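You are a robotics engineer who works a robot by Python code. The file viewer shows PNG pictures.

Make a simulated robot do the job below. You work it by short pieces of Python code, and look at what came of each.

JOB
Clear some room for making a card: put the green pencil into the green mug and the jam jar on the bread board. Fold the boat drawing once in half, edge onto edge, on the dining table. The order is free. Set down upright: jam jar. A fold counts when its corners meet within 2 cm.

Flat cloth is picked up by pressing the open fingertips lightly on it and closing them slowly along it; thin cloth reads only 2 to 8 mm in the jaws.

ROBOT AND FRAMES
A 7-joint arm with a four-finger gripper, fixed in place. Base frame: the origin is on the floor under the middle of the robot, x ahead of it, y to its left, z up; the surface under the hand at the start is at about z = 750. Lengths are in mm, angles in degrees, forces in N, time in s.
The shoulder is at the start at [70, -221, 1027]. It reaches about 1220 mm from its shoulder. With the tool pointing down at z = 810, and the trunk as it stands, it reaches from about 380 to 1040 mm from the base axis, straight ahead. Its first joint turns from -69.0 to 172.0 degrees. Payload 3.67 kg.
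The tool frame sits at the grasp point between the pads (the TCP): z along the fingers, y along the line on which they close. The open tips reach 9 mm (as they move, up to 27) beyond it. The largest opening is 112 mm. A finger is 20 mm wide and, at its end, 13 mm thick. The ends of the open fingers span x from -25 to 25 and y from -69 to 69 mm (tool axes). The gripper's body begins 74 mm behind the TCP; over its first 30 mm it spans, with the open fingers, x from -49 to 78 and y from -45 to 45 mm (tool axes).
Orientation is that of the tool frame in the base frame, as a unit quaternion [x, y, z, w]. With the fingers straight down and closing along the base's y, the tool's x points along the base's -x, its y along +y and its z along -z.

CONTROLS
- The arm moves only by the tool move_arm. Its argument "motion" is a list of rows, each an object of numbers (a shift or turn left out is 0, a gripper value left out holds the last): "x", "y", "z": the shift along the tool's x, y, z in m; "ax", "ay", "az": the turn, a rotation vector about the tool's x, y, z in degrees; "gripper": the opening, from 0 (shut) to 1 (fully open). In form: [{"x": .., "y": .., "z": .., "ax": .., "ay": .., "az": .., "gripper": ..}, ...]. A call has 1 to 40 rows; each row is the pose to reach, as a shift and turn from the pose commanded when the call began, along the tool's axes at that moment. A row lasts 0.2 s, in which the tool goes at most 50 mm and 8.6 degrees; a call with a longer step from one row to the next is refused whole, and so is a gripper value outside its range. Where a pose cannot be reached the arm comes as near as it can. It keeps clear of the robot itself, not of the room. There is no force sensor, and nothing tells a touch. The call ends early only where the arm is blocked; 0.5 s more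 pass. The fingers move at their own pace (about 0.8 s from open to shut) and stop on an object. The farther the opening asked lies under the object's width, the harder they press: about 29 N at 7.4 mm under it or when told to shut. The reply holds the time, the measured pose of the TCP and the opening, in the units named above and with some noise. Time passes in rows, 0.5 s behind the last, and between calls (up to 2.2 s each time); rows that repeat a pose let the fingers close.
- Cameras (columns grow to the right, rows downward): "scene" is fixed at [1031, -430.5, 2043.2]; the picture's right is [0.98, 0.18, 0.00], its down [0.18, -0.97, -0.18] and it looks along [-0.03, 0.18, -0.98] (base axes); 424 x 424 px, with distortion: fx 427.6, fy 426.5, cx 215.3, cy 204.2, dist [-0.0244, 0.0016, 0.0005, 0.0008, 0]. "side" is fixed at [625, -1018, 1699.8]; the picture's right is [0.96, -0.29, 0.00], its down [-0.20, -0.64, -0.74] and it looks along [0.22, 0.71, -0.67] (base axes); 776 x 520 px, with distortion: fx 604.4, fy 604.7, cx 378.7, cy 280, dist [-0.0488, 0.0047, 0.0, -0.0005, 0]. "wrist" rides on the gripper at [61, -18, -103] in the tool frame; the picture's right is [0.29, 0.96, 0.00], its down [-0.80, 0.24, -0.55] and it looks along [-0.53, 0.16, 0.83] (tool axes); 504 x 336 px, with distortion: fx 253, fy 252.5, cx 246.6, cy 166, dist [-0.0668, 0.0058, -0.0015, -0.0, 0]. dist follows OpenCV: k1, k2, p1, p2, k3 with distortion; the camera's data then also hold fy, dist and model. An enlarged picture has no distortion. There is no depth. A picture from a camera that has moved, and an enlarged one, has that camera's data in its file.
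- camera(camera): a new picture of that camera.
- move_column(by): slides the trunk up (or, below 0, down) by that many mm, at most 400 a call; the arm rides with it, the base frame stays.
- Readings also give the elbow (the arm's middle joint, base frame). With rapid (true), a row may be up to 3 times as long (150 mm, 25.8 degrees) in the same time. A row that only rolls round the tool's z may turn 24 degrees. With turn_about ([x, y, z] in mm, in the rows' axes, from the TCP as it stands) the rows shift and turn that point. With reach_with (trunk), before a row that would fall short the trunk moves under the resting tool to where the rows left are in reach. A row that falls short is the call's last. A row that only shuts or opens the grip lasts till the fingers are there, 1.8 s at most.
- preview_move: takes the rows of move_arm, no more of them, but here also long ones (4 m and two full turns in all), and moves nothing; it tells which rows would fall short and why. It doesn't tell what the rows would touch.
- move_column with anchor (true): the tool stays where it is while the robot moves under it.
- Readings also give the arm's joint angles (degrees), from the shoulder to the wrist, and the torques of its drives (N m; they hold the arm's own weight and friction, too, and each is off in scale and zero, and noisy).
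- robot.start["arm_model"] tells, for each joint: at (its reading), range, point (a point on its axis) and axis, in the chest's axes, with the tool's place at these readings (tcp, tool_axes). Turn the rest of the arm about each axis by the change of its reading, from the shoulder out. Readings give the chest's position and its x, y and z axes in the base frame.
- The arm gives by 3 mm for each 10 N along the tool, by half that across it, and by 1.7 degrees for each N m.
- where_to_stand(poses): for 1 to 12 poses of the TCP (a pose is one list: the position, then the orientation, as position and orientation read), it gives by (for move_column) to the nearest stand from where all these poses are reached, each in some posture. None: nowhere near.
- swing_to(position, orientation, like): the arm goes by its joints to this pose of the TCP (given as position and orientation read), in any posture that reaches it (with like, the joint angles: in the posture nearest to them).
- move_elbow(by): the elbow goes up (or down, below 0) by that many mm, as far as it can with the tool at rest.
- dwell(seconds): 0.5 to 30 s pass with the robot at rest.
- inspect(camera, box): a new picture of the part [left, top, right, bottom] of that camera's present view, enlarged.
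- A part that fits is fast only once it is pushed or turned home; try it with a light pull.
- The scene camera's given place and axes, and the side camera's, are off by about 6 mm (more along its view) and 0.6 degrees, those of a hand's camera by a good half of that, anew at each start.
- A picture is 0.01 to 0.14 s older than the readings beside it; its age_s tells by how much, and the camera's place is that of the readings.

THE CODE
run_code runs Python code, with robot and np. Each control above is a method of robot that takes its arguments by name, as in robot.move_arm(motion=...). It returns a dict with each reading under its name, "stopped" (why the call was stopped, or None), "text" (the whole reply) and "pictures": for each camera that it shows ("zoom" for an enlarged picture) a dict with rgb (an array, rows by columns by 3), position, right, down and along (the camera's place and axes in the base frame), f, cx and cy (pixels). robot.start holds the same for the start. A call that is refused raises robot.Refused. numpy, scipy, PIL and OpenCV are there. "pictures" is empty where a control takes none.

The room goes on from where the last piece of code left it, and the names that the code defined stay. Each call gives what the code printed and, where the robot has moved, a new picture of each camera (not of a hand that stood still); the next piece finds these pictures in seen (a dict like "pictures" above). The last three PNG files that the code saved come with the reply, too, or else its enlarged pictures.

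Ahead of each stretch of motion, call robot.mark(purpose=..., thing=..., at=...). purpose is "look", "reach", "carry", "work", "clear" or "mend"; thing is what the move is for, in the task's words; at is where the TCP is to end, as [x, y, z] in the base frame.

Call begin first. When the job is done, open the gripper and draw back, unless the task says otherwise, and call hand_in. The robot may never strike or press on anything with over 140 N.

Request:
begin()

```text
The code runs in /workdir/runs/start0.
time: 0.0
position: [675.8, 197.4, 1098.1]
orientation: [0.0, 1.0, 0.001, 0.002]
opening: 112.0
joint angles: [155.0, -13.7, 33.7, 84.2, -3.5, -67.6, 37.2]
joint torques: [39.24, 14.72, 0.85, -20.9, -0.1, -0.27, -0.22]
elbow: [309.5, -78.2, 1467.1]
trunk travel left (down, up): [-475.0, 365.0]
chest position: [0.4, -0.5, 1027.2]
chest axes: [[1.0, -0.0002, -0.0002], [0.0002, 1.0, 0.0001], [0.0002, -0.0001, 1.0]]
at 0 s; pictures: scene, wrist, side
```

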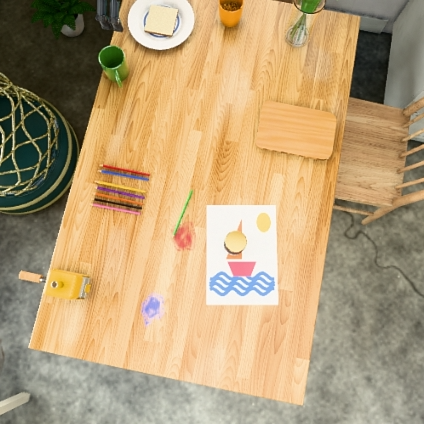

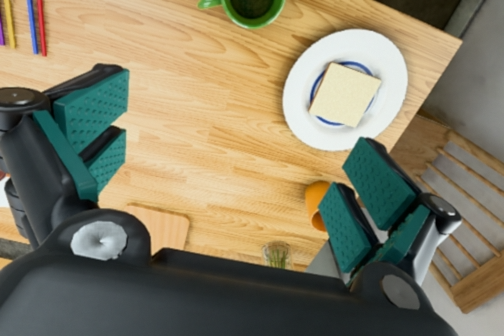

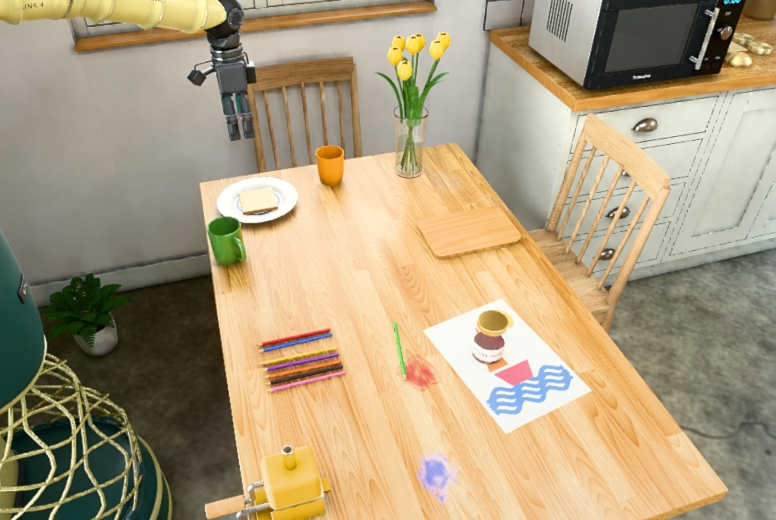

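```python
import json
print({k:(v if k!='pictures' else {c:{kk:vv for kk,vv in d.items() if kk!='rgb'} for c,d in v.items()}) for k,v in robot.start.items()})
from PIL import Image
def save(p,name):
    Image.fromarray(np.asarray(p['rgb']).astype(np.uint8)).save(name)
r=robot.inspect(camera='scene',box=[165,185,295,315]); z1=r['pictures']['zoom']; save(z1,'z1.png')
print({k:v for k,v in z1.items() if k!='rgb'}, z1['rgb'].shape)
r=robot.inspect(camera='side',box=[380,280,610,450]); z2=r['pictures']['zoom']; save(z2,'z2.png')
print({k:v for k,v in z2.items() if k!='rgb'}, z2['rgb'].shape)
r=robot.inspect(camera='side',box=[180,180,310,280]); z3=r['pictures']['zoom']; save(z3,'z3.png')
print(r['text'])
```

```text
{'stopped': None, 'text': 'time: 0.0\nposition: [675.8, 197.4, 1098.1]\norientation: [0.0, 1.0, 0.001, 0.002]\nopening: 112.0\njoint angles: [155.0, -13.7, 33.7, 84.2, -3.5, -67.6, 37.2]\njoint torques: [39.24, 14.72, 0.85, -20.9, -0.1, -0.27, -0.22]\nelbow: [309.5, -78.2, 1467.1]\ntrunk travel left (down, up): [-475.0, 365.0]\nchest position: [0.4, -0.5, 1027.2]\nchest axes: [[1.0, -0.0002, -0.0002], [0.0002, 1.0, 0.0001], [0.0002, -0.0001, 1.0]]', 'time': 0.0, 'position': [675.8, 197.4, 1098.1], 'orientation': [0.0, 1.0, 0.001, 0.002], 'opening': 112.0, 'joint angles': [155.0, -13.7, 33.7, 84.2, -3.5, -67.6, 37.2], 'joint torques': [39.24, 14.72, 0.85, -20.9, -0.1, -0.27, -0.22], 'elbow': [309.5, -78.2, 1467.1], 'trunk travel left (down, up)': [-475.0, 365.0], 'chest position': [0.4, -0.5, 1027.2], 'chest axes': [[1.0, -0.0002, -0.0002], [0.0002, 1.0, 0.0001], [0.0002, -0.0001, 1.0]], 'pictures': {'scene': {'position': array([1031. , -430.5, 2043.2]), 'right': array([0.9833, 0.182 , 0.    ]), 'down': array([ 0.1789, -0.9669, -0.1822]), 'along': array([-0.0331,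  0.1791, -0.9833]), 'f': 427.6, 'cx': 215.3, 'cy': 204.2, 'fy': 426.5, 'dist': array([-0.0244,  0.0016,  0.0005,  0.0008,  0.    ]), 'model': 'radial', 'age_s': 0.098}, 'wrist': {'position': array([ 613.2,  179.1, 1201.5]), 'right': array([-2.873e-01,  9.578e-01, -7.000e-04]), 'down': array([0.7963, 0.2391, 0.5557]), 'along': array([ 0.5325,  0.1591, -0.8314]), 'f': 253.0, 'cx': 246.6, 'cy': 166.0, 'fy': 252.5, 'dist': array([-0.0668,  0.0058, -0.0015, -0.    ,  0.    ]), 'model': 'radial', 'age_s': 0.081}, 'side': {'position': array([  625. , -1018. ,  1699.8]), 'right': array([ 0.9564, -0.292 ,  0.    ]), 'down': array([-0.1951, -0.639 , -0.7441]), 'along': array([ 0.2173,  0.7116, -0.6681]), 'f': 604.4, 'cx': 378.7, 'cy': 280.0, 'fy': 604.7, 'dist': array([-0.0488,  0.0047,  0.    , -0.0005,  0.    ]), 'model': 'radial', 'age_s': 0.089}}, 'arm_model': {'at': [155.04, -13.72, 33.69, 84.23, -3.48, -67.64, 37.24], 'range': [[-66.0, 170.0], [-23.0, 147.0], [-147.0, 147.0], [2.0, 144.0], [-164.0, 164.0], [-115.0, 115.0], [-172.0, 172.0]], 'point': [[69.8, -136.1, 0.1], [69.8, -221.4, 0.1], [133.8, -184.4, 137.5], [308.5, -78.3, 440.9], [434.0, 14.3, 416.4], [674.4, 197.1, 292.5], [674.5, 197.1, 237.5]], 'axis': [[0.0, -1.0, 0.0001], [0.9066, 0.0, -0.4219], [0.4098, 0.2373, 0.8807], [-0.5862, 0.8083, 0.055], [0.7365, 0.56, -0.3795], [0.6056, -0.7958, 0.0011], [0.0015, -0.0002, -1.0]], 'slides': [False, False, False, False, False, False, False], 'tcp': [674.7, 197.1, 71.0], 'tool_axes': [[-1.0, -0.0005, -0.0015], [-0.0005, 1.0, -0.0002], [0.0015, -0.0002, -1.0]]}}
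{'position': array([1031. , -430.5, 2043.2]), 'right': array([0.9833, 0.182 , 0.    ]), 'down': array([ 0.1789, -0.9669, -0.1822]), 'along': array([-0.0331,  0.1791, -0.9833]), 'f': 1388.0, 'cx': 164.2, 'cy': 62.5, 'age_s': 0.098} (424, 424, 3)
{'position': array([  625. , -1018. ,  1699.8]), 'right': array([ 0.9564, -0.292 ,  0.    ]), 'down': array([-0.1951, -0.639 , -0.7441]), 'along': array([ 0.2173,  0.7116, -0.6681]), 'f': 1826.5, 'cx': 32.2, 'cy': -0.1, 'age_s': 0.089} (519, 776, 3)
5.16 times; it has an f, cx and cy of its own
at 0 s; pictures: z1.png, z2.png, z3.png
```

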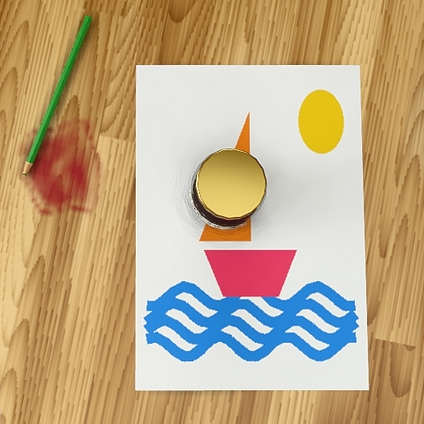

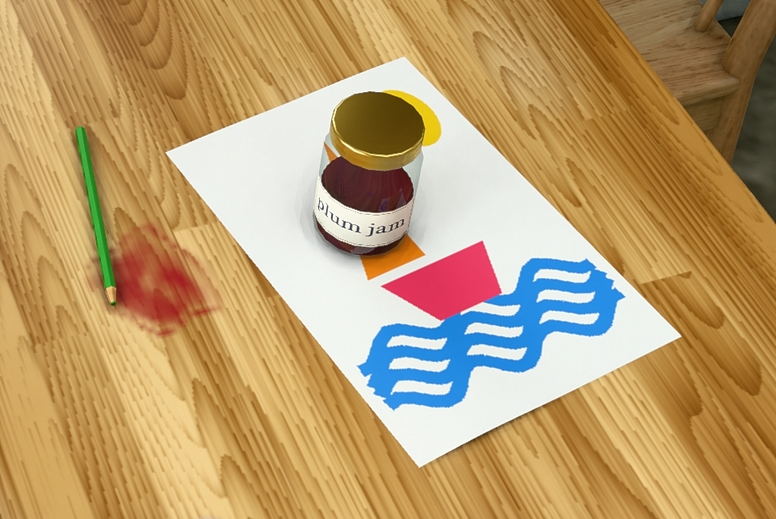

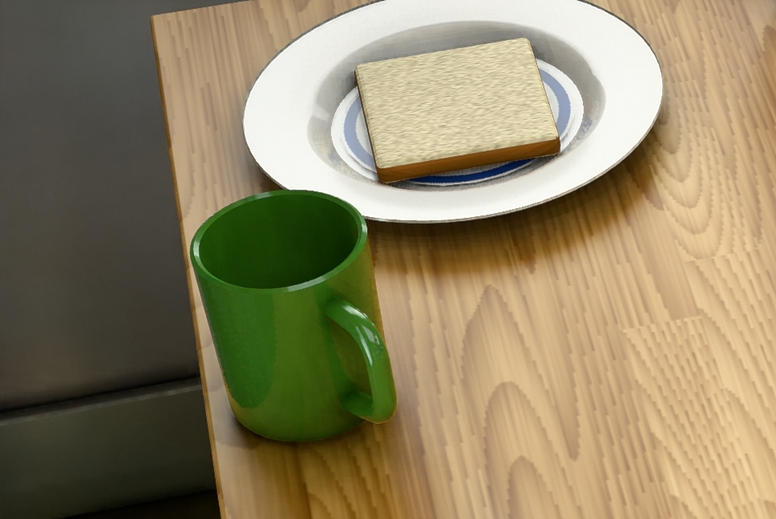

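```python
import cv2
from scipy.spatial.transform import Rotation as Rot
np.set_printoptions(precision=2,suppress=True,linewidth=160)
def ray(p,u,v):
    fx=p['f']; fy=p.get('fy',fx)
    if 'dist' in p and p['dist'] is not None:
        K=np.array([[fx,0,p['cx']],[0,fy,p['cy']],[0,0,1.]])
        x,y=cv2.undistortPoints(np.array([[[u,v]]],float),K,np.array(p['dist'],float))[0,0]
    else:
        x=(u-p['cx'])/fx; y=(v-p['cy'])/fy
    d=np.array(p['along'])+x*np.array(p['right'])+y*np.array(p['down'])
    return np.array(p['position'],float), d/np.linalg.norm(d)
def onz(p,u,v,z):
    o,d=ray(p,u,v); return o+d*(z-o[2])/d[2]
def tri(*obs):
    A=np.zeros((3,3)); b=np.zeros(3); rs=[]
    for p,u,v in obs:
        o,d=ray(p,u,v); M=np.eye(3)-np.outer(d,d); A+=M; b+=M@o; rs.append((o,M))
    X=np.linalg.solve(A,b)
    return X,[round(float(np.linalg.norm(M@(X-o))),1) for o,M in rs]
def proj(p,X):
    X=np.asarray(X,float)-np.array(p['position'])
    z=X@np.array(p['along']); x=X@np.array(p['right'])/z; y=X@np.array(p['down'])/z
    if 'dist' in p:
        k1,k2,p1,p2,k3=p['dist']; r2=x*x+y*y; s=1+k1*r2+k2*r2*r2
        x,y=x*s+2*p1*x*y+p2*(r2+2*x*x), y*s+p1*(r2+2*y*y)+2*p2*x*y
    return np.array([p['f']*x+p['cx'], p.get('fy',p['f'])*y+p['cy']]).T
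def zoom(cam,box,name=None):
    p=robot.inspect(camera=cam,box=[int(b) for b in box])['pictures']['zoom']
    if name: save(p,name)
    return p
for n,a,b in [('TL',(136,65),(166,152)),('TR',(360,65),(405,57)),('BR',(369,390),(681,336)),('BL',(135,390),(419,467)),('pen end',(88,17),(79,128)),('pen tip',(24,176),(114,307)),('lid',(231.5,183.5),(378,123))]:
    print(n,tri((z1,*a),(z2,*b)),onz(z1,*a,750),onz(z2,*b,750))
z4=zoom('side',[490,365,610,445],'z4.png')
z5=zoom('scene',[85,30,155,100],'z5.png')
z6=zoom('side',[400,190,540,280],'z6.png')
```

```text
TL (array([ 965.9 , -208.36,  774.39]), [3.5, 3.5]) [ 961.64 -202.18  750.  ] [ 977.71 -189.28  750.  ]
TR (array([1169.15, -168.97,  772.03]), [1.5, 1.5]) [1170.27 -163.57  750.  ] [1183.33 -149.72  750.  ]
BR (array([1220.72, -457.72,  779.74]), [0.1, 0.1]) [1225.3  -458.46  750.  ] [1239.85 -439.53  750.  ]
BL (array([1018.62, -496.78,  782.15]), [2.3, 2.3]) [1016.42 -497.12  750.  ] [1034.34 -479.86  750.  ]
pen end (array([ 913.86, -172.61,  778.79]), [3.6, 3.6]) [ 908.01 -164.8   750.  ] [ 925.81 -148.62  750.  ]
pen tip (array([ 885.47, -329.32,  779.14]), [4.2, 4.2]) [ 878.4  -324.72  750.  ] [ 897.21 -310.23  750.  ]
lid (array([1067.78, -309.94,  871.67]), [1.7, 1.7]) [1070.05 -296.37  750.  ] [1134.41 -207.05  750.  ]
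at 0 s; pictures: z4.png, z5.png, z6.png
```

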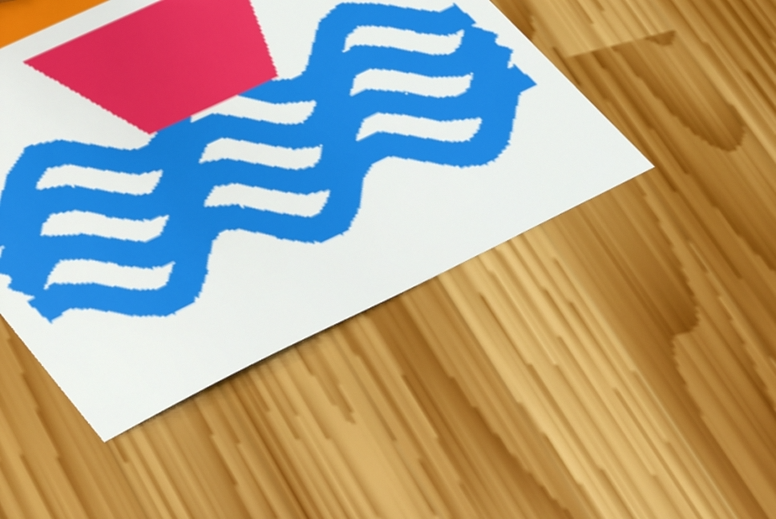

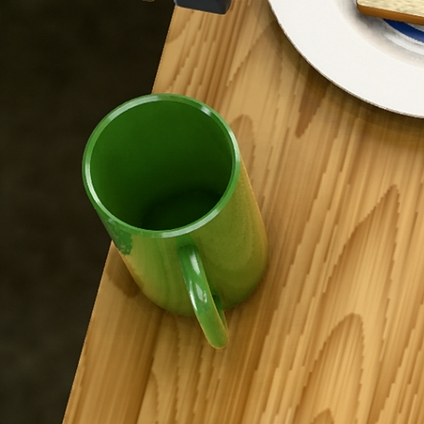

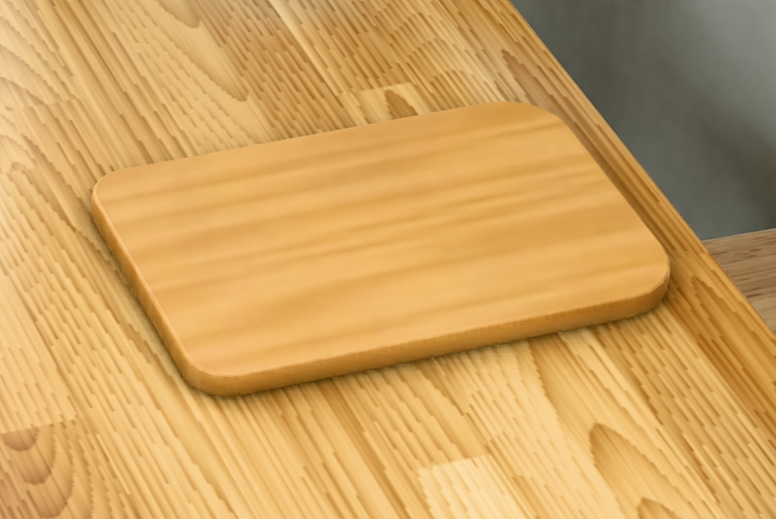

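```python
def ortho(p,x0,x1,y0,y1,z,s=1.0):
    xs=np.arange(x0,x1,s); ys=np.arange(y1,y0,-s)
    X,Y=np.meshgrid(xs,ys); P=np.stack([X.ravel(),Y.ravel(),np.full(X.size,z)],1)
    uv=proj(p,P).reshape(*X.shape,2).astype(np.float32)
    im=cv2.remap(np.asarray(p['rgb']).astype(np.uint8),uv[...,0],uv[...,1],cv2.INTER_CUBIC)
    h,w=p['rgb'].shape[:2]
    m=(uv[...,0]>1)&(uv[...,0]<w-2)&(uv[...,1]>1)&(uv[...,1]<h-2)
    return im,m
def tiles(cam,W,H,tw,th,x0=0,y0=0):
    out=[]
    for v in np.linspace(y0,H-th,int(np.ceil((H-y0-th)/(th*0.9)))+1):
        for u in np.linspace(x0,W-tw,int(np.ceil((W-x0-tw)/(tw*0.9)))+1):
            out.append(zoom(cam,[u,v,u+tw,v+th]))
    return out
Ts=tiles('scene',370,410,120,120,20,0)
Td=tiles('side',740,520,210,140,190,130)
Tw=tiles('wrist',480,280,168,112,0,0)
def mosaic(T,z=750,box=(450,1450,-850,550),s=1.0):
    M=None
    for p in T:
        im,m=ortho(p,*box,z,s)
        if M is None: M=np.zeros_like(im)
        M[m]=im[m]
    return M
Ms,Md,Mw=mosaic(Ts),mosaic(Td),mosaic(Tw)
Image.fromarray(Ms).save('ms.png');Image.fromarray(Md).save('md.png');Image.fromarray(Mw).save('mw.png')
print(len(Ts),len(Td),len(Tw))
```

```text
16 9 12
at 0 s; pictures: ms.png, md.png, mw.png
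```

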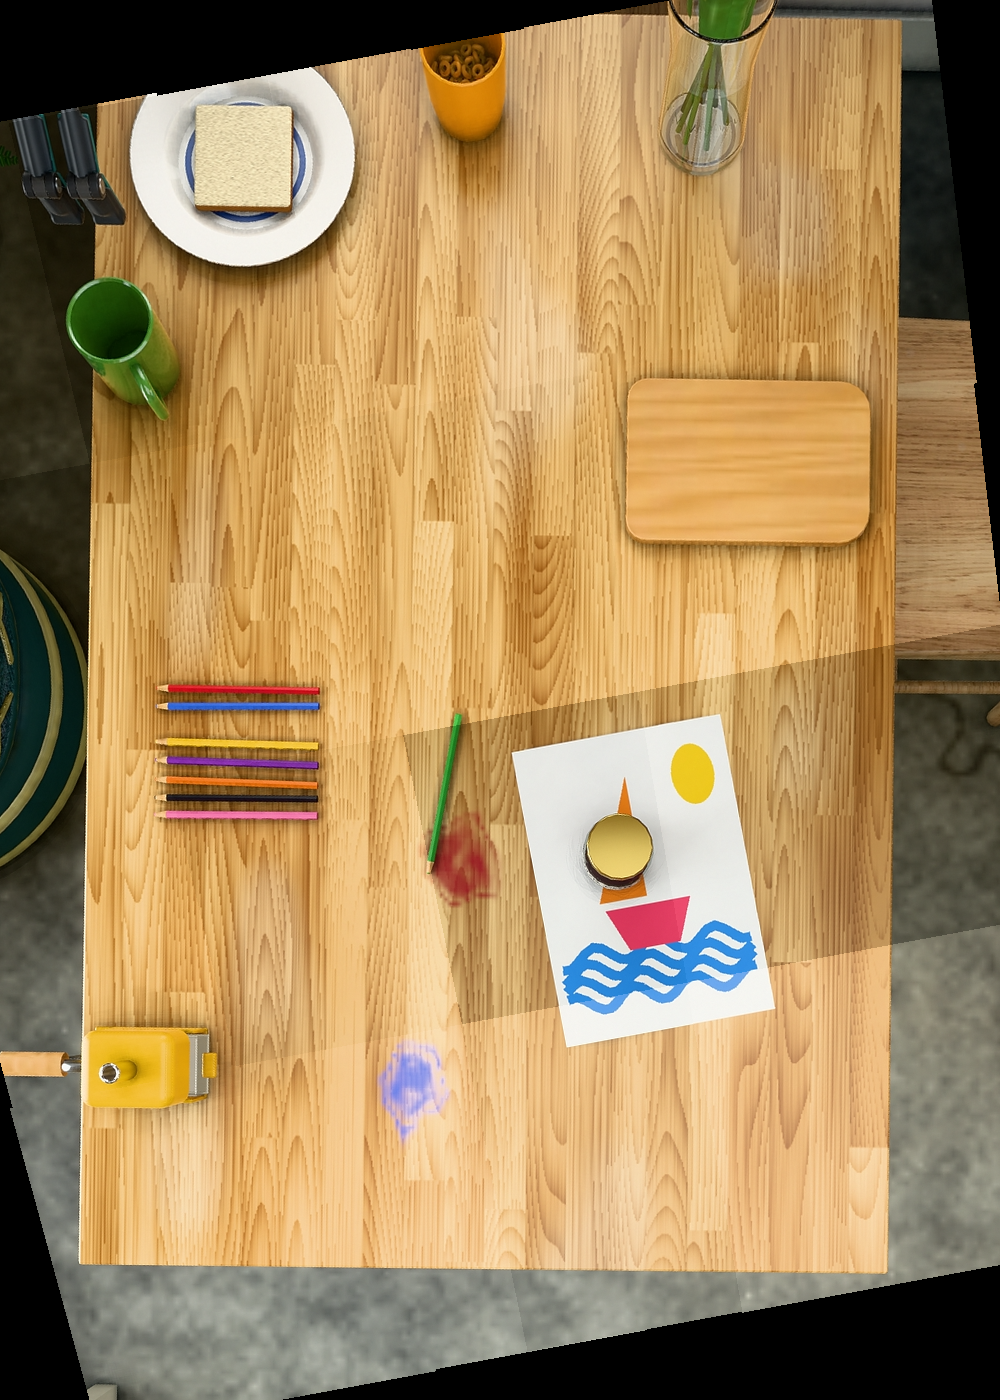

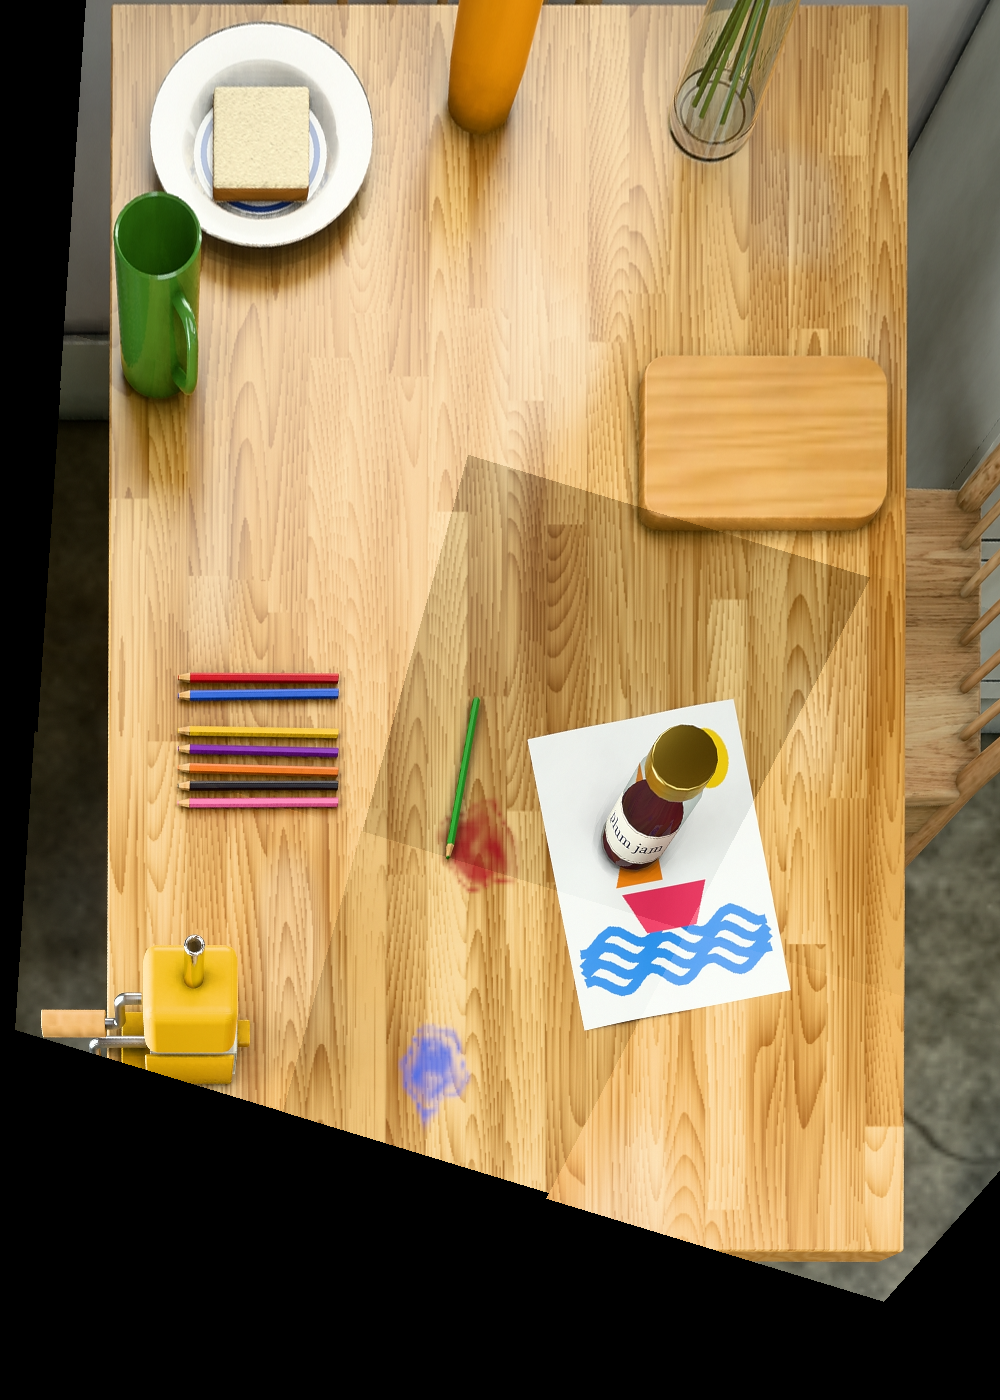

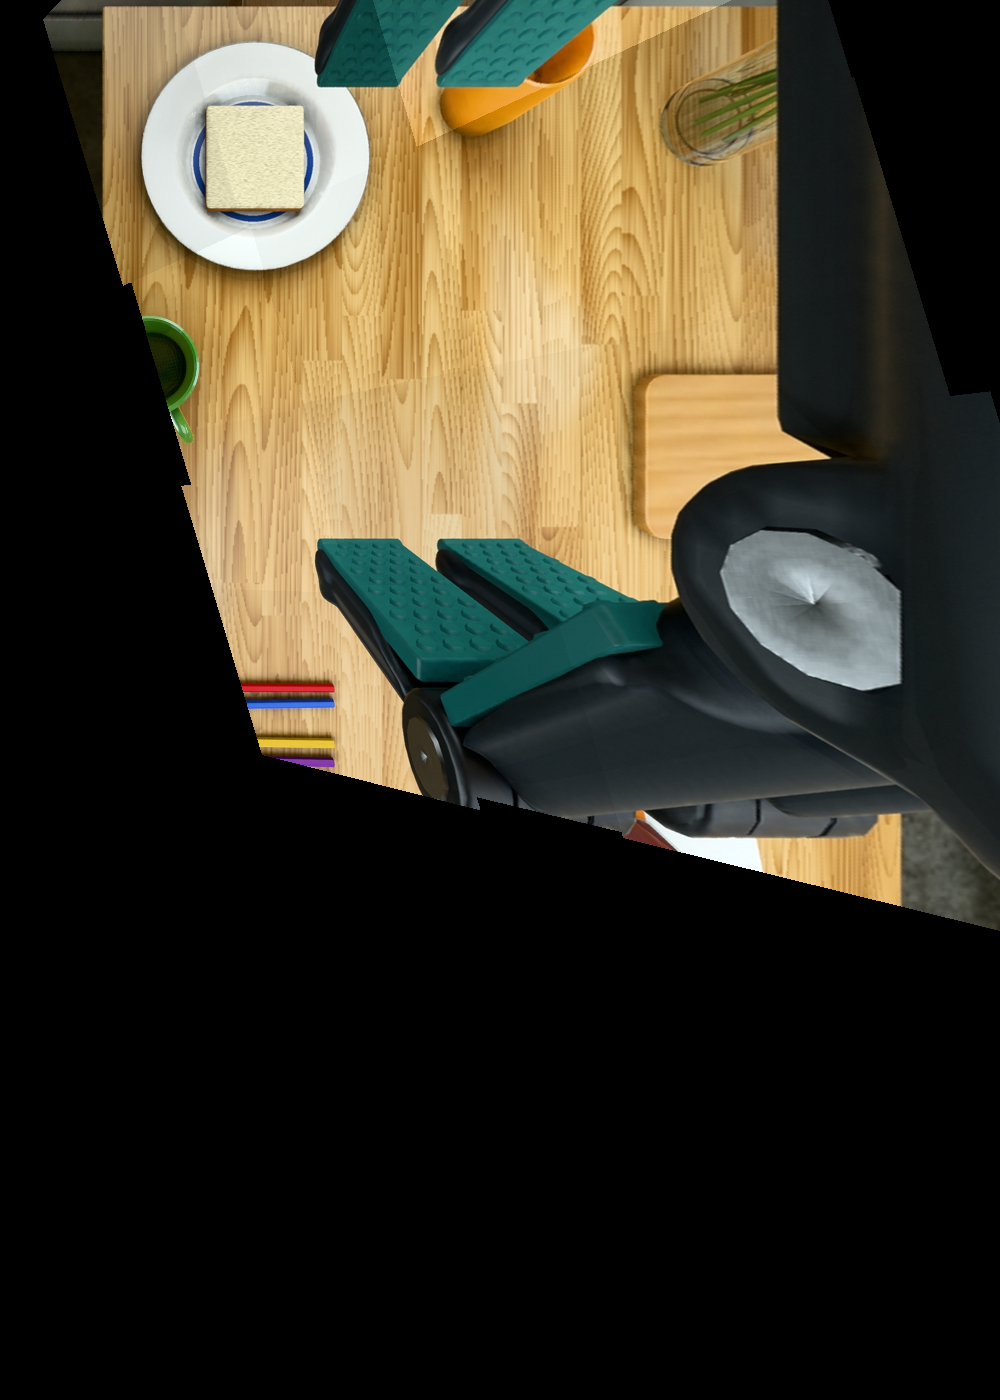

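```python
from scipy.optimize import least_squares
def hp(M):
    g=cv2.cvtColor(M,cv2.COLOR_RGB2GRAY).astype(np.float32)
    g=np.log(g+10)
    return cv2.GaussianBlur(g,(0,0),1.0)-cv2.GaussianBlur(g,(0,0),6)
def woodmask(M):
    h=cv2.cvtColor(M,cv2.COLOR_RGB2HSV)
    return ((h[...,0]>=10)&(h[...,0]<=26)&(h[...,1]>50)&(h[...,1]<225)&(h[...,2]>90))
def match(A,B,box,s=1.0,w=28,R=32,step=40,thr=0.6,excl=[]):
    a,b=hp(A),hp(B); ma,mb=woodmask(A),woodmask(B); out=[]
    for v in range(w+R,A.shape[0]-w-R,step):
        for u in range(w+R,A.shape[1]-w-R,step):
            x=box[0]+u*s; y=box[3]-v*s
            if any(e[0]<x<e[1] and e[2]<y<e[3] for e in excl): continue
            if ma[v-w:v+w+1,u-w:u+w+1].mean()<0.98: continue
            c=cv2.matchTemplate(b[v-w-R:v+w+R+1,u-w-R:u+w+R+1],a[v-w:v+w+1,u-w:u+w+1],cv2.TM_CCOEFF_NORMED)
            j,i=np.unravel_index(np.argmax(c),c.shape)
            if c[j,i]<thr or min(i,j)<1 or max(i,j)>=2*R: continue
            if mb[v+j-R-w:v+j-R+w+1,u+i-R-w:u+i-R+w+1].mean()<0.95: continue
            cx=c[j,i-1]-2*c[j,i]+c[j,i+1]; cy=c[j-1,i]-2*c[j,i]+c[j+1,i]
            if cy>-0.006: continue
            di=0.5*(c[j,i-1]-c[j,i+1])/cx; dj=0.5*(c[j-1,i]-c[j+1,i])/cy
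            out.append([x,y,x+(i+di-R)*s,y-(j+dj-R)*s,c[j,i]])
    return np.array(out)
BOX=(450,1450,-850,550)
ex=[(1040,1360,-30,220),(850,1000,380,560),(1080,1260,340,560)]
m_sd=match(Ms,Md,BOX,excl=ex); m_sw=match(Ms,Mw,BOX,excl=ex); m_dw=match(Md,Mw,BOX,excl=ex)
print(len(m_sd),len(m_sw),len(m_dw))
P0=robot.start['pictures']
def camR(p): return np.stack([p['right'],p['down'],p['along']],1)
def corr(p,c):
    # c: dpos (camera axes), drot (camera axes, deg)
    R=camR(p); q=dict(p); R2=R@Rot.from_rotvec(np.radians(c[3:6])).as_matrix()
    q['position']=np.array(p['position'])+R@c[:3]; q['right'],q['down'],q['along']=R2.T
    return q
def remap_pts(p,c,xy,z0,z):
    P=np.c_[xy,np.full(len(xy),z0)]; d=(P-p['position'])@np.linalg.inv(camR(p)).T
    q=corr(p,c); D=d@camR(q).T
    return (q['position']+D*((z-q['position'][2])/D[:,2])[:,None])[:,:2]
pairs=[('scene',P0['scene'],'side',P0['side'],m_sd),('scene',P0['scene'],'wrist',P0['wrist'],m_sw),('side',P0['side'],'wrist',P0['wrist'],m_dw)]
idx={'scene':0,'side':6,'wrist':12}
def res(x,zs=3.0,pr=True):
    r=[]; z=x[18]
    for a,pa,b,pb,m in pairs:
        r.append(((remap_pts(pa,x[idx[a]:idx[a]+6],m[:,:2],750,z)-remap_pts(pb,x[idx[b]:idx[b]+6],m[:,2:4],750,z))/0.7).ravel())
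    if pr:
        r+= [x[0:6]/[4,4,8,.4,.4,.4],x[6:12]/[4,4,8,.4,.4,.4],x[12:18]/[2,2,3,.25,.25,.25],[(z-750)/zs]]
    return np.concatenate(r)
x0=np.zeros(19);x0[18]=750
for zs in (3,20):
    s=least_squares(res,x0,args=(zs,),loss='soft_l1'); print(s.x[:18].reshape(3,6),s.x[18],np.median(np.abs(res(s.x,pr=False)))*0.7)
    print(np.sqrt(np.diag(np.linalg.inv(s.jac.T@s.jac))))
    if zs==3: X=s.x.copy()
```

```text
287 96 88
[[ 1.43 -1.88 20.24  0.35  0.37 -0.75]
 [-2.96  1.03  0.46 -0.03 -0.15 -0.02]
 [-0.71  0.18  0.16  0.05  0.04  0.11]] 751.3358477254827 0.10104733148295962
[2.59 2.56 5.2  0.05 0.06 0.16 3.37 2.03 5.86 0.02 0.12 0.11 2.04 1.8  2.38 0.04 0.11 0.14 2.36]
[[ 0.99 -2.36 20.77  0.35  0.37 -0.75]
 [-3.29  0.17  1.34 -0.04 -0.16 -0.02]
 [-1.06  0.42 -0.55  0.05  0.04  0.1 ]] 752.701980652022 0.100304091039618
[2.68 2.75 5.4  0.05 0.06 0.17 3.45 2.46 6.17 0.02 0.13 0.11 2.3  1.88 2.67 0.04 0.11 0.14 3.25]
at 0 s; pictures: none, as the robot has not moved
```

```python
CAL={'scene':X[0:6],'side':X[6:12],'wrist':X[12:18]}
def C(p,cam): return corr(p,CAL[cam])
a,b=C(z1,'scene'),C(z2,'side')
pts={}
for n,u,v in [('TL',(136,65),(166,152)),('TR',(360,65),(405,57)),('BR',(369,390),(681,336)),('BL',(135,390),(419,467)),('pen end',(88,17),(79,128)),('pen tip',(24,176),(114,307)),('lid',(231.5,183.5),(378,123))]:
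    pts[n]=tri((a,*u),(b,*v))[0]; print(n,tri((a,*u),(b,*v)),onz(a,*u,751))
for i,j in [('TL','TR'),('TR','BR'),('BR','BL'),('BL','TL')]: print(np.linalg.norm(pts[i]-pts[j]))
a5,b3=C(z5,'scene'),C(z3,'side')
print('mug',tri((a5,162,164),(b3,280,240)))
zs1=zoom('scene',[200,270,285,320],'a.png')
zs2=zoom('side',[455,295,535,375],'b.png')
zs3=zoom('scene',[245,90,345,170],'c.png')
```

```text
TL (array([ 969.98, -191.07,  751.74]), [0.1, 0.1]) [ 969.87 -190.89  751.  ]
TR (array([1175.4 , -149.99,  750.13]), [0.2, 0.2]) [1175.13 -150.07  751.  ]
BR (array([1232.17, -440.05,  751.25]), [0.4, 0.4]) [1232.52 -440.3   751.  ]
BL (array([1027.15, -480.61,  751.75]), [0.1, 0.1]) [1027.22 -480.69  751.  ]
pen end (array([ 916.88, -155.81,  757.12]), [0.3, 0.3]) [ 916.63 -154.7   751.  ]
pen tip (array([ 889.71, -312.87,  753.31]), [0.0, 0.0]) [ 889.45 -312.67  751.  ]
lid (array([1073.8 , -293.33,  850.56]), [0.4, 0.4]) [1077.74 -282.41  751.  ]
209.485950460877
295.56172027433314
208.9859876526762
295.1256145463481
mug (array([602.45, 183.8 , 842.24]), [0.0, 0.0])
at 0 s; pictures: a.png, b.png, c.png
```

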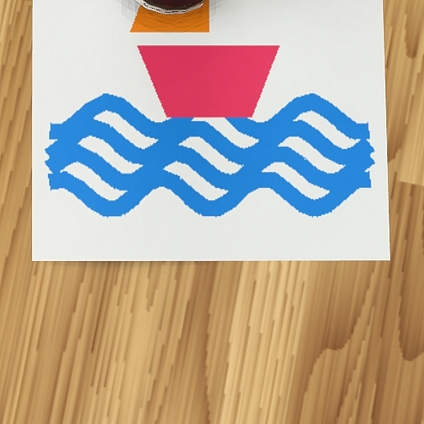

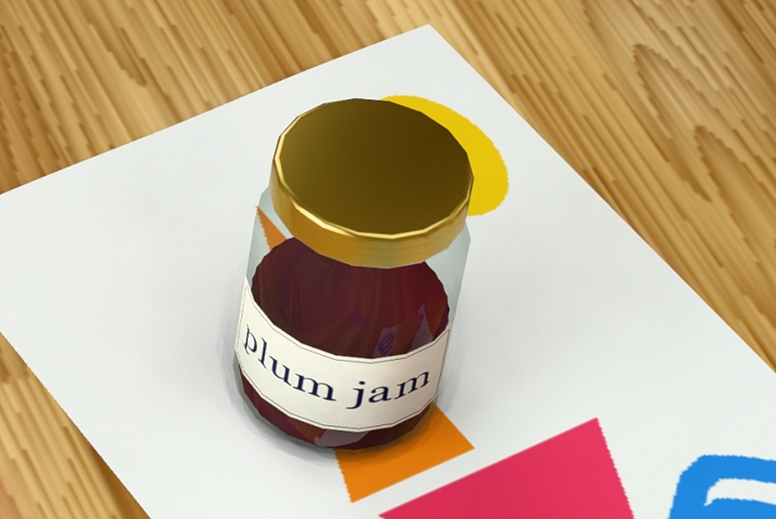

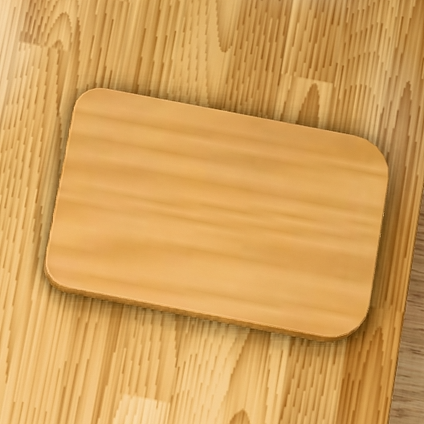

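```python
e1=zoom('side',[495,375,605,445])
e2=zoom('side',[415,285,525,355])
e3=zoom('scene',[200,262,285,312])
def edgeprof(p,A,B,n=21):
    # signed offset (mm, outward) of the paper's edge from line A-B, on the plane z=751
    A=np.array(A);B=np.array(B);t=(B-A)/np.linalg.norm(B-A);nn=np.array([t[1],-t[0],0]);out=[]
    img=p['rgb'][...,2].astype(np.float32)
    for f in np.linspace(0.02,0.98,n):
        s=np.arange(-8,8,0.1); P=A+(B-A)*f+s[:,None]*nn; P[:,2]=751
        uv=proj(p,P).astype(np.float32)
        g=cv2.remap(img,uv[None,:,0],uv[None,:,1],cv2.INTER_LINEAR)[0]
        d=np.abs(np.gradient(cv2.GaussianBlur(g[None],(0,0),3)[0])); out.append(s[np.argmax(d)])
    return np.array(out)
print(edgeprof(C(e1,'side'),pts['BL'],pts['BR']))
print(edgeprof(C(e3,'scene'),pts['BL'],pts['BR']))
for i,j in [('TL','BL'),('BR','TR'),('TR','TL')]:
    print(i,j,edgeprof(b,pts[i],pts[j]));print('     ',edgeprof(a,pts[i],pts[j]))
save(e1,'a.png');save(e2,'b.png')
```

```text
[-0.2 -0.6 -0.8 -1.  -1.2 -1.3 -1.2 -1.  -0.8 -0.6 -0.4 -0.3 -0.3 -0.2 -0.2 -0.1 -0.1 -0.1 -0.1 -0.1 -0.1]
[-0.   0.1  0.1  0.1  0.1  0.1  0.1  0.1  0.1  0.1  0.1 -0.   0.1 -0.1 -0.1 -0.  -0.  -0.  -0.  -0.  -0. ]
TL BL [ 0.5  0.3  0.4  0.4  0.4  0.4  0.1  0.3  0.1  0.3  0.3  0.1  0.2  0.2  0.2  0.3  0.1  0.1 -0.  -0.  -0.1]
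      [ 0.7  0.6  0.5  0.5  0.4  0.4  0.3  0.3  0.3  0.2  0.2  0.1  0.1 -0.   0.4  0.4  0.4  0.3  0.4 -0.1  0.4]
BR TR [ 0.3  0.2  0.3  0.2  0.1 -0.   0.1 -0.  -0.1 -0.2 -0.2 -0.2 -0.4 -0.2 -0.2 -0.3 -0.4 -0.5 -0.5 -0.7 -0.6]
      [-0.  -0.3 -0.2 -0.4 -0.3 -0.7 -0.5 -0.2 -0.6 -0.4 -0.6 -0.5 -0.5 -0.7 -0.4 -0.8 -0.6 -1.  -0.7 -1.  -0.9]
TR TL [0.7 1.  1.4 1.8 1.7 1.9 1.7 1.8 1.5 1.2 1.3 1.4 1.2 1.6 1.7 1.7 1.8 1.7 1.6 1.3 1.1]
      [0.5 0.5 0.5 0.6 0.6 0.6 0.6 0.6 0.6 0.6 0.6 0.6 0.6 0.7 0.7 0.7 0.7 0.7 0.7 0.7 0.7]
at 0 s; pictures: a.png, b.png
```

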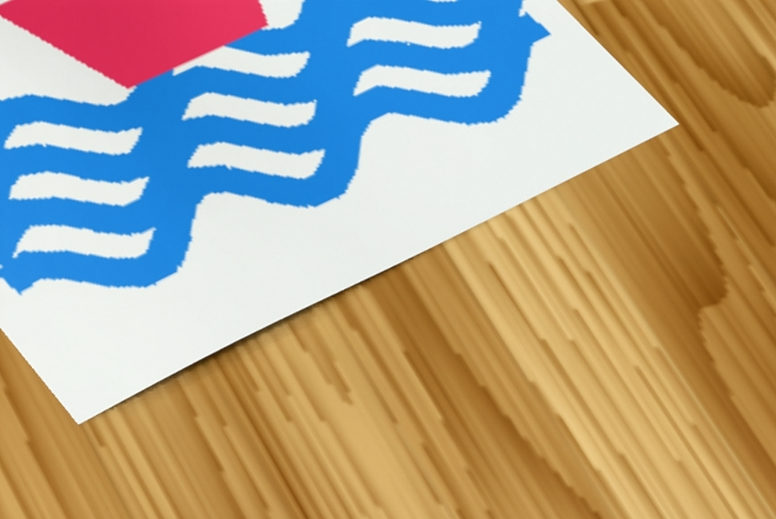

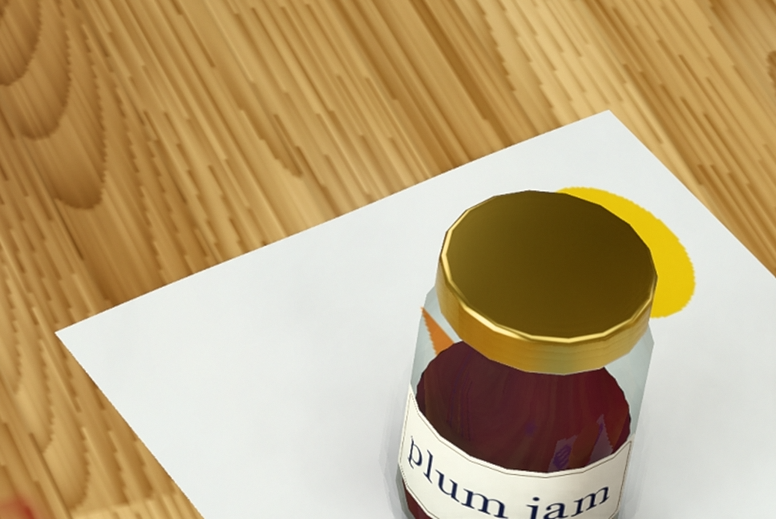

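```python
from scipy.spatial.transform import Slerp, RotationSpline
from scipy.interpolate import CubicSpline, PchipInterpolator
def frame(zdir,xhint):
    z=np.array(zdir,float);z/=np.linalg.norm(z);x=np.array(xhint,float);x-=z*(x@z);x/=np.linalg.norm(x)
    return Rot.from_matrix(np.stack([x,np.cross(z,x),z],1))
class S: pass
S.p=np.array(robot.start['position']); S.R=Rot.from_quat(robot.start['orientation']); S.g=1.0; S.last=robot.start
def rows_of(poses,p0=None,R0=None):
    p0=S.p if p0 is None else p0; R0=S.R if R0 is None else R0; rows=[]
    for p,R,g in poses:
        d=R0.inv().apply(np.array(p)-p0)/1000; w=np.degrees((R0.inv()*R).as_rotvec())
        r=dict(x=d[0],y=d[1],z=d[2],ax=w[0],ay=w[1],az=w[2])
        if g is not None: r['gripper']=float(np.clip(g,0,1))
        rows.append({k:float(v) for k,v in r.items()})
    return rows
def path(wps,v=38,w=7.0,n=None,ease=(True,True)):
    # smooth path from the commanded pose through waypoints (p,R,g)
    P=np.array([S.p]+[np.array(q[0],float) for q in wps]); Rs=Rot.concatenate([S.R]+[q[1] for q in wps])
    G=[S.g]
    for q in wps: G.append(G[-1] if q[2] is None else q[2])
    seg=[max(np.linalg.norm(P[i+1]-P[i])/v,np.degrees((Rs[i].inv()*Rs[i+1]).magnitude())/w,1e-3) for i in range(len(P)-1)]
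    T=np.r_[0,np.cumsum(seg)]
    f=PchipInterpolator(T,P) if len(P)>2 else (lambda t:P[0]+(P[1]-P[0])*t/T[-1])
    sl=Slerp(T,Rs)
    N=n or int(np.ceil(T[-1]+0.8*sum(ease)))
    while True:
        k=np.arange(N)+0.5; sp=np.ones(N)
        if ease[0]: sp=np.minimum(sp,(k+0.3)/2.0)
        if ease[1]: sp=np.minimum(sp,(N-k+0.1)/2.2)
        t=np.minimum(np.cumsum(sp)/sp.sum()*T[-1],T[-1])
        out=[(np.array(f(x)),sl(x),float(np.interp(x,T,G))) for x in t]
        pp=[S.p]+[o[0] for o in out]; rr=[S.R]+[o[1] for o in out]
        if max(np.linalg.norm(np.diff(pp,axis=0),axis=1))<49 and max(np.degrees((rr[i].inv()*rr[i+1]).magnitude()) for i in range(N))<8.4: return out
        N+=1
def show(r):
    R=Rot.from_quat(r['orientation'])
    print('t',r['time'],'pos',r['position'],'err',np.array(r['position'])-S.p,'rot err',np.degrees((R*S.R.inv()).as_rotvec()),'open',r['opening'],'stopped',r['stopped'])
    print('  joints',r['joint angles'],'tau',r['joint torques'],'elbow',r['elbow'],'chest z',r['chest position'][2])
LOG=[]
def run(poses,**kw):
    assert len(poses)<=40,len(poses)
    r=robot.move_arm(motion=rows_of(poses),**kw)
    S.p,S.R=np.array(poses[-1][0],float),poses[-1][1]
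    if poses[-1][2] is not None: S.g=poses[-1][2]
    S.last=r; LOG.append(r); show(r)
    extra=[l for l in r['text'].split('\n') if l.split(':')[0] not in ('time','position','orientation','opening','joint angles','joint torques','elbow','trunk travel left (down, up)','chest position','chest axes')]
    if extra: print(extra)
    return r
def prev(poses):
    r=robot.preview_move(motion=rows_of(poses)); print(r['text']); return r
def tilted(az,down):
    az,down=np.radians(az),np.radians(down)
    return frame([np.cos(az)*np.cos(down),np.sin(az)*np.cos(down),-np.sin(down)],[0,0,1])
pd=pts['pen end']-pts['pen tip']; pd[2]=0; pd/=np.linalg.norm(pd)
Rpen=frame([0,0,-1],pd); gp=pts['pen end']-40*pd
Rmug=tilted(62,10)
Rj=tilted(-4,35); Rb=tilted(16,35)
prev([([gp[0],gp[1],850],Rpen,.3),([gp[0],gp[1],779],Rpen,.3),([gp[0],gp[1],900],Rpen,0),([600,160,1000],Rmug,0),([600,160,885],Rmug,0),([560,100,950],Rmug,0),([990,-290,880],Rj,1),([1074,-293,810],Rj,1),([1074,-293,880],Rj,1),([1185,95,880],Rb,1),([1185,95,826],Rb,1)])
```

```text
would fall short: row 10 (row 10: the arm is stretched; short by 280.0 mm and 237.0 degrees; another posture of the arm reaches the last pose; with reach_with the robot looks for a place from which the rows are in reach)
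at 0 s; pictures: scene, wrist, side
```

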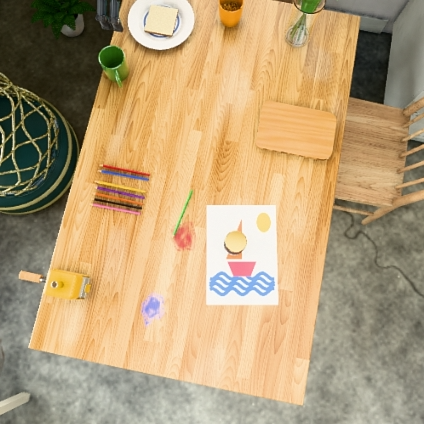

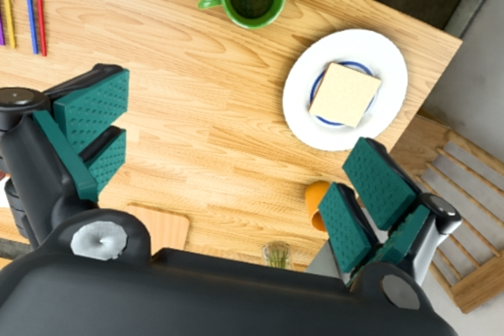

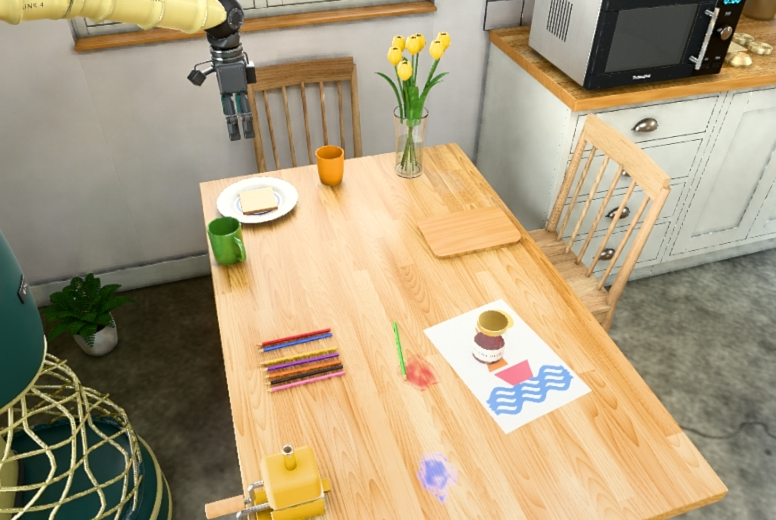

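```python
g0=zoom('side',[175,40,285,150],'g0.png')
W0=list(Tw)
robot.mark(purpose='reach',thing='green pencil',at=[float(gp[0]),float(gp[1]),779.])
r=run(path([([gp[0],gp[1],835],Rpen,0.32)]))
w1=zoom('wrist',[130,0,400,180],'w1.png')
g1=zoom('side',[340,260,480,400],'g1.png')
```

```text
t 3.9 pos [907.8, -195.7, 836.2] err [-2.26 -0.47  1.2 ] rot err [ 0.03  0.32 -0.  ] open 40.5 stopped None
  joints [127.6, -4.4, -3.3, 74.5, 6.6, -53.7, 97.4] tau [60.99, 1.01, -1.51, -18.76, -0.09, -0.16, -0.24] elbow [502.4, -186.3, 1315.9] chest z 1028.4
["joints allow a turn about the tool's z of: [90.0, -310.0]"]
at 4 s; pictures: scene, wrist, side, g0.png, w1.png, g1.png
```

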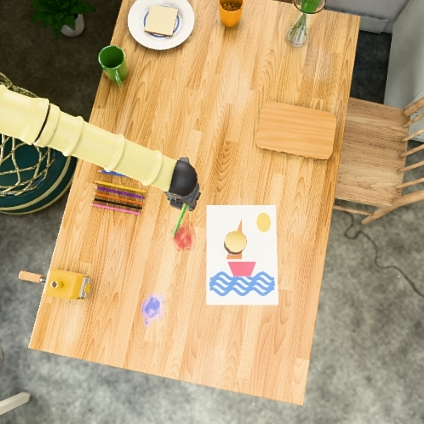

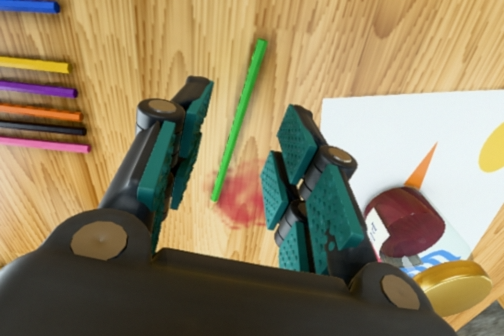

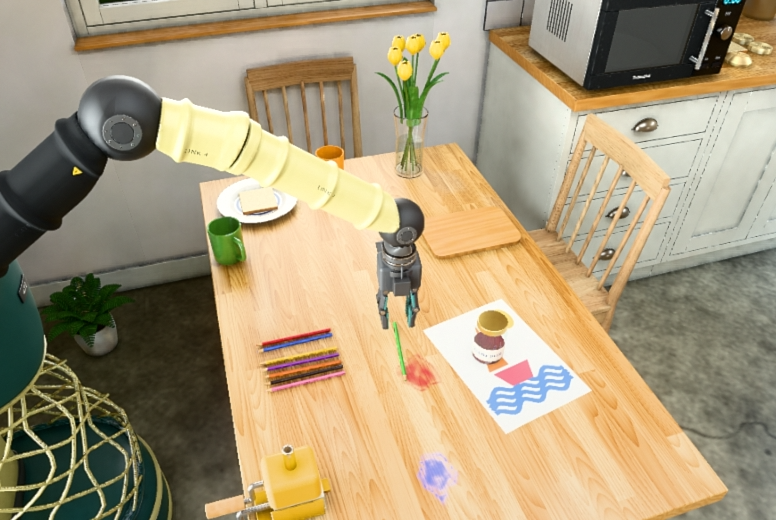

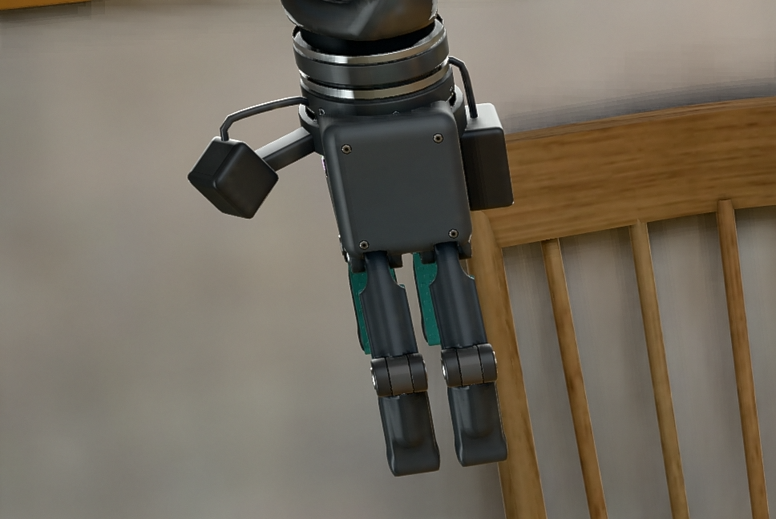

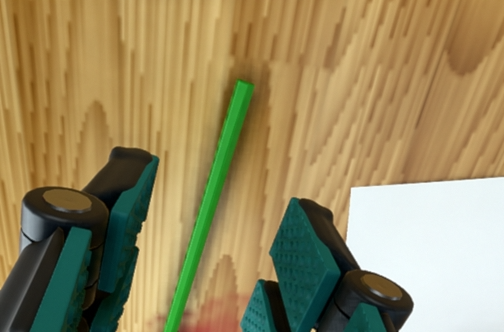

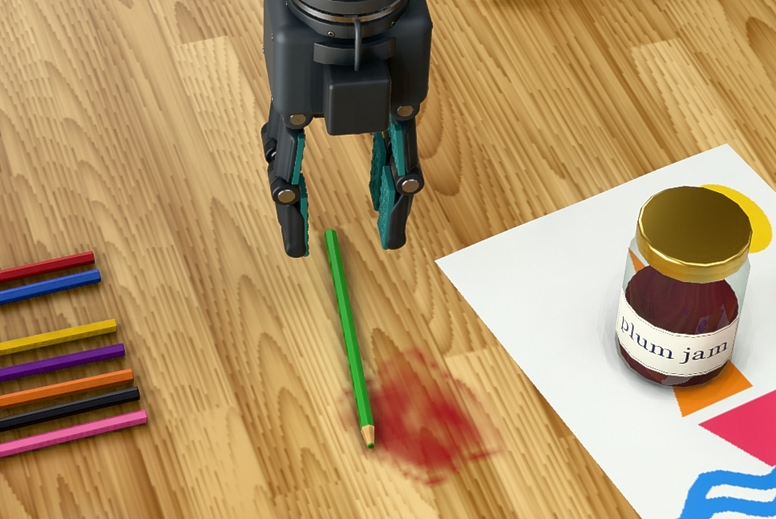

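```python
WV=[(P0['wrist'],m_sw,m_dw)]
def addview(ex=[],s=1.0):
    T=tiles('wrist',504,280,168,112,0,0)
    M=mosaic(T); p=T[0]
    ex=ex+[(1040,1360,-30,220),(850,1000,380,560),(1080,1260,340,560)]
    m1=match(Ms,M,BOX,excl=ex,step=16,w=18,thr=0.7); m2=match(Md,M,BOX,excl=ex,step=16,w=18,thr=0.7)
    print(len(m1),len(m2)); WV.append((p,m1,m2)); return T,M
Tw2,Mw2=addview([(860,940,-340,-130)])
def res2(x,zs=5):
    z=x[18]; r=[((remap_pts(P0['scene'],x[0:6],m_sd[:,:2],750,z)-remap_pts(P0['side'],x[6:12],m_sd[:,2:4],750,z))/0.5).ravel()]
    for i,(p,m1,m2) in enumerate(WV):
        c=x[12:18]+x[19+6*i:25+6*i]
        for nm,k,m in (('scene',0,m1),('side',6,m2)):
            if len(m): r.append(((remap_pts(P0[nm],x[k:k+6],m[:,:2],750,z)-remap_pts(p,c,m[:,2:4],750,z))/0.5).ravel())
        r.append(x[19+6*i:25+6*i]/[.6,.6,.6,.12,.12,.12])
    r+= [x[0:6]/[5,5,14,.5,.5,.5],x[6:12]/[5,5,14,.5,.5,.5],x[12:18]/[2.5,2.5,4,.3,.3,.3],[(z-750)/zs]]
    return np.concatenate(r)
def solve():
    global X,CAL,ZT
    x0=np.r_[X[:19],np.zeros(6*len(WV))]
    s=least_squares(res2,x0,loss='cauchy'); X=s.x; ZT=X[18]
    CAL={'scene':X[0:6],'side':X[6:12],'wrist':X[12:18]}
    print(X[:18].reshape(3,6),ZT,X[19:].reshape(-1,6),np.median(np.abs(s.fun))*.5); print(np.sqrt(np.diag(np.linalg.inv(s.jac.T@s.jac)))[:19])
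solve()
a,b=C(z1,'scene'),C(z2,'side')
for n,u,v in [('TL',(136,65),(166,152)),('TR',(360,65),(405,57)),('BR',(369,390),(681,336)),('BL',(135,390),(419,467)),('pen end',(88,17),(79,128)),('pen tip',(24,176),(114,307)),('lid',(231.5,183.5),(378,123))]:
    pts[n]=tri((a,*u),(b,*v))[0]; print(n,tri((a,*u),(b,*v)))
print('mug',tri((C(z5,'scene'),162,164),(C(z3,'side'),280,240)))
print(onz(C(w1,'wrist'),245,83,ZT+5),onz(C(w1,'wrist'),176,325,ZT+4))
wf=zoom('wrist',[140,60,360,240],'w1.png'); gf=zoom('side',[365,275,435,340],'g1.png')
```

```text
39 38
[[ 1.22 -2.56 17.98  0.36  0.36 -0.65]
 [-5.49  0.87 -1.73 -0.04 -0.09  0.05]
 [ 2.29  0.34 -0.2   0.02 -0.02  0.19]] 750.0010270442741 [[ 0.02 -0.2   0.24  0.04 -0.01 -0.  ]
 [ 0.06  0.22 -0.24 -0.04  0.01  0.03]] 0.10854764305582876
[2.51 1.96 4.93 0.04 0.06 0.25 4.12 2.18 4.78 0.02 0.19 0.17 1.3  1.76 2.33 0.11 0.16 0.22 2.77]
TL (array([ 969.38, -190.07,  750.44]), [0.1, 0.1])
TR (array([1175.45, -149.23,  748.8 ]), [0.2, 0.2])
BR (array([1231.9 , -440.2 ,  749.93]), [0.4, 0.4])
BL (array([1026.24, -480.53,  750.45]), [0.1, 0.1])
pen end (array([ 916.18, -154.62,  755.85]), [0.4, 0.4])
pen tip (array([ 888.67, -312.09,  752.04]), [0.0, 0.0])
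lid (array([1073.35, -292.79,  849.53]), [0.4, 0.4])
mug (array([601.41, 186.55, 841.22]), [0.1, 0.1])
[ 916.14 -153.75  755.  ] [ 897.72 -270.02  754.  ]
at 4 s; pictures: w1.png, g1.png
```

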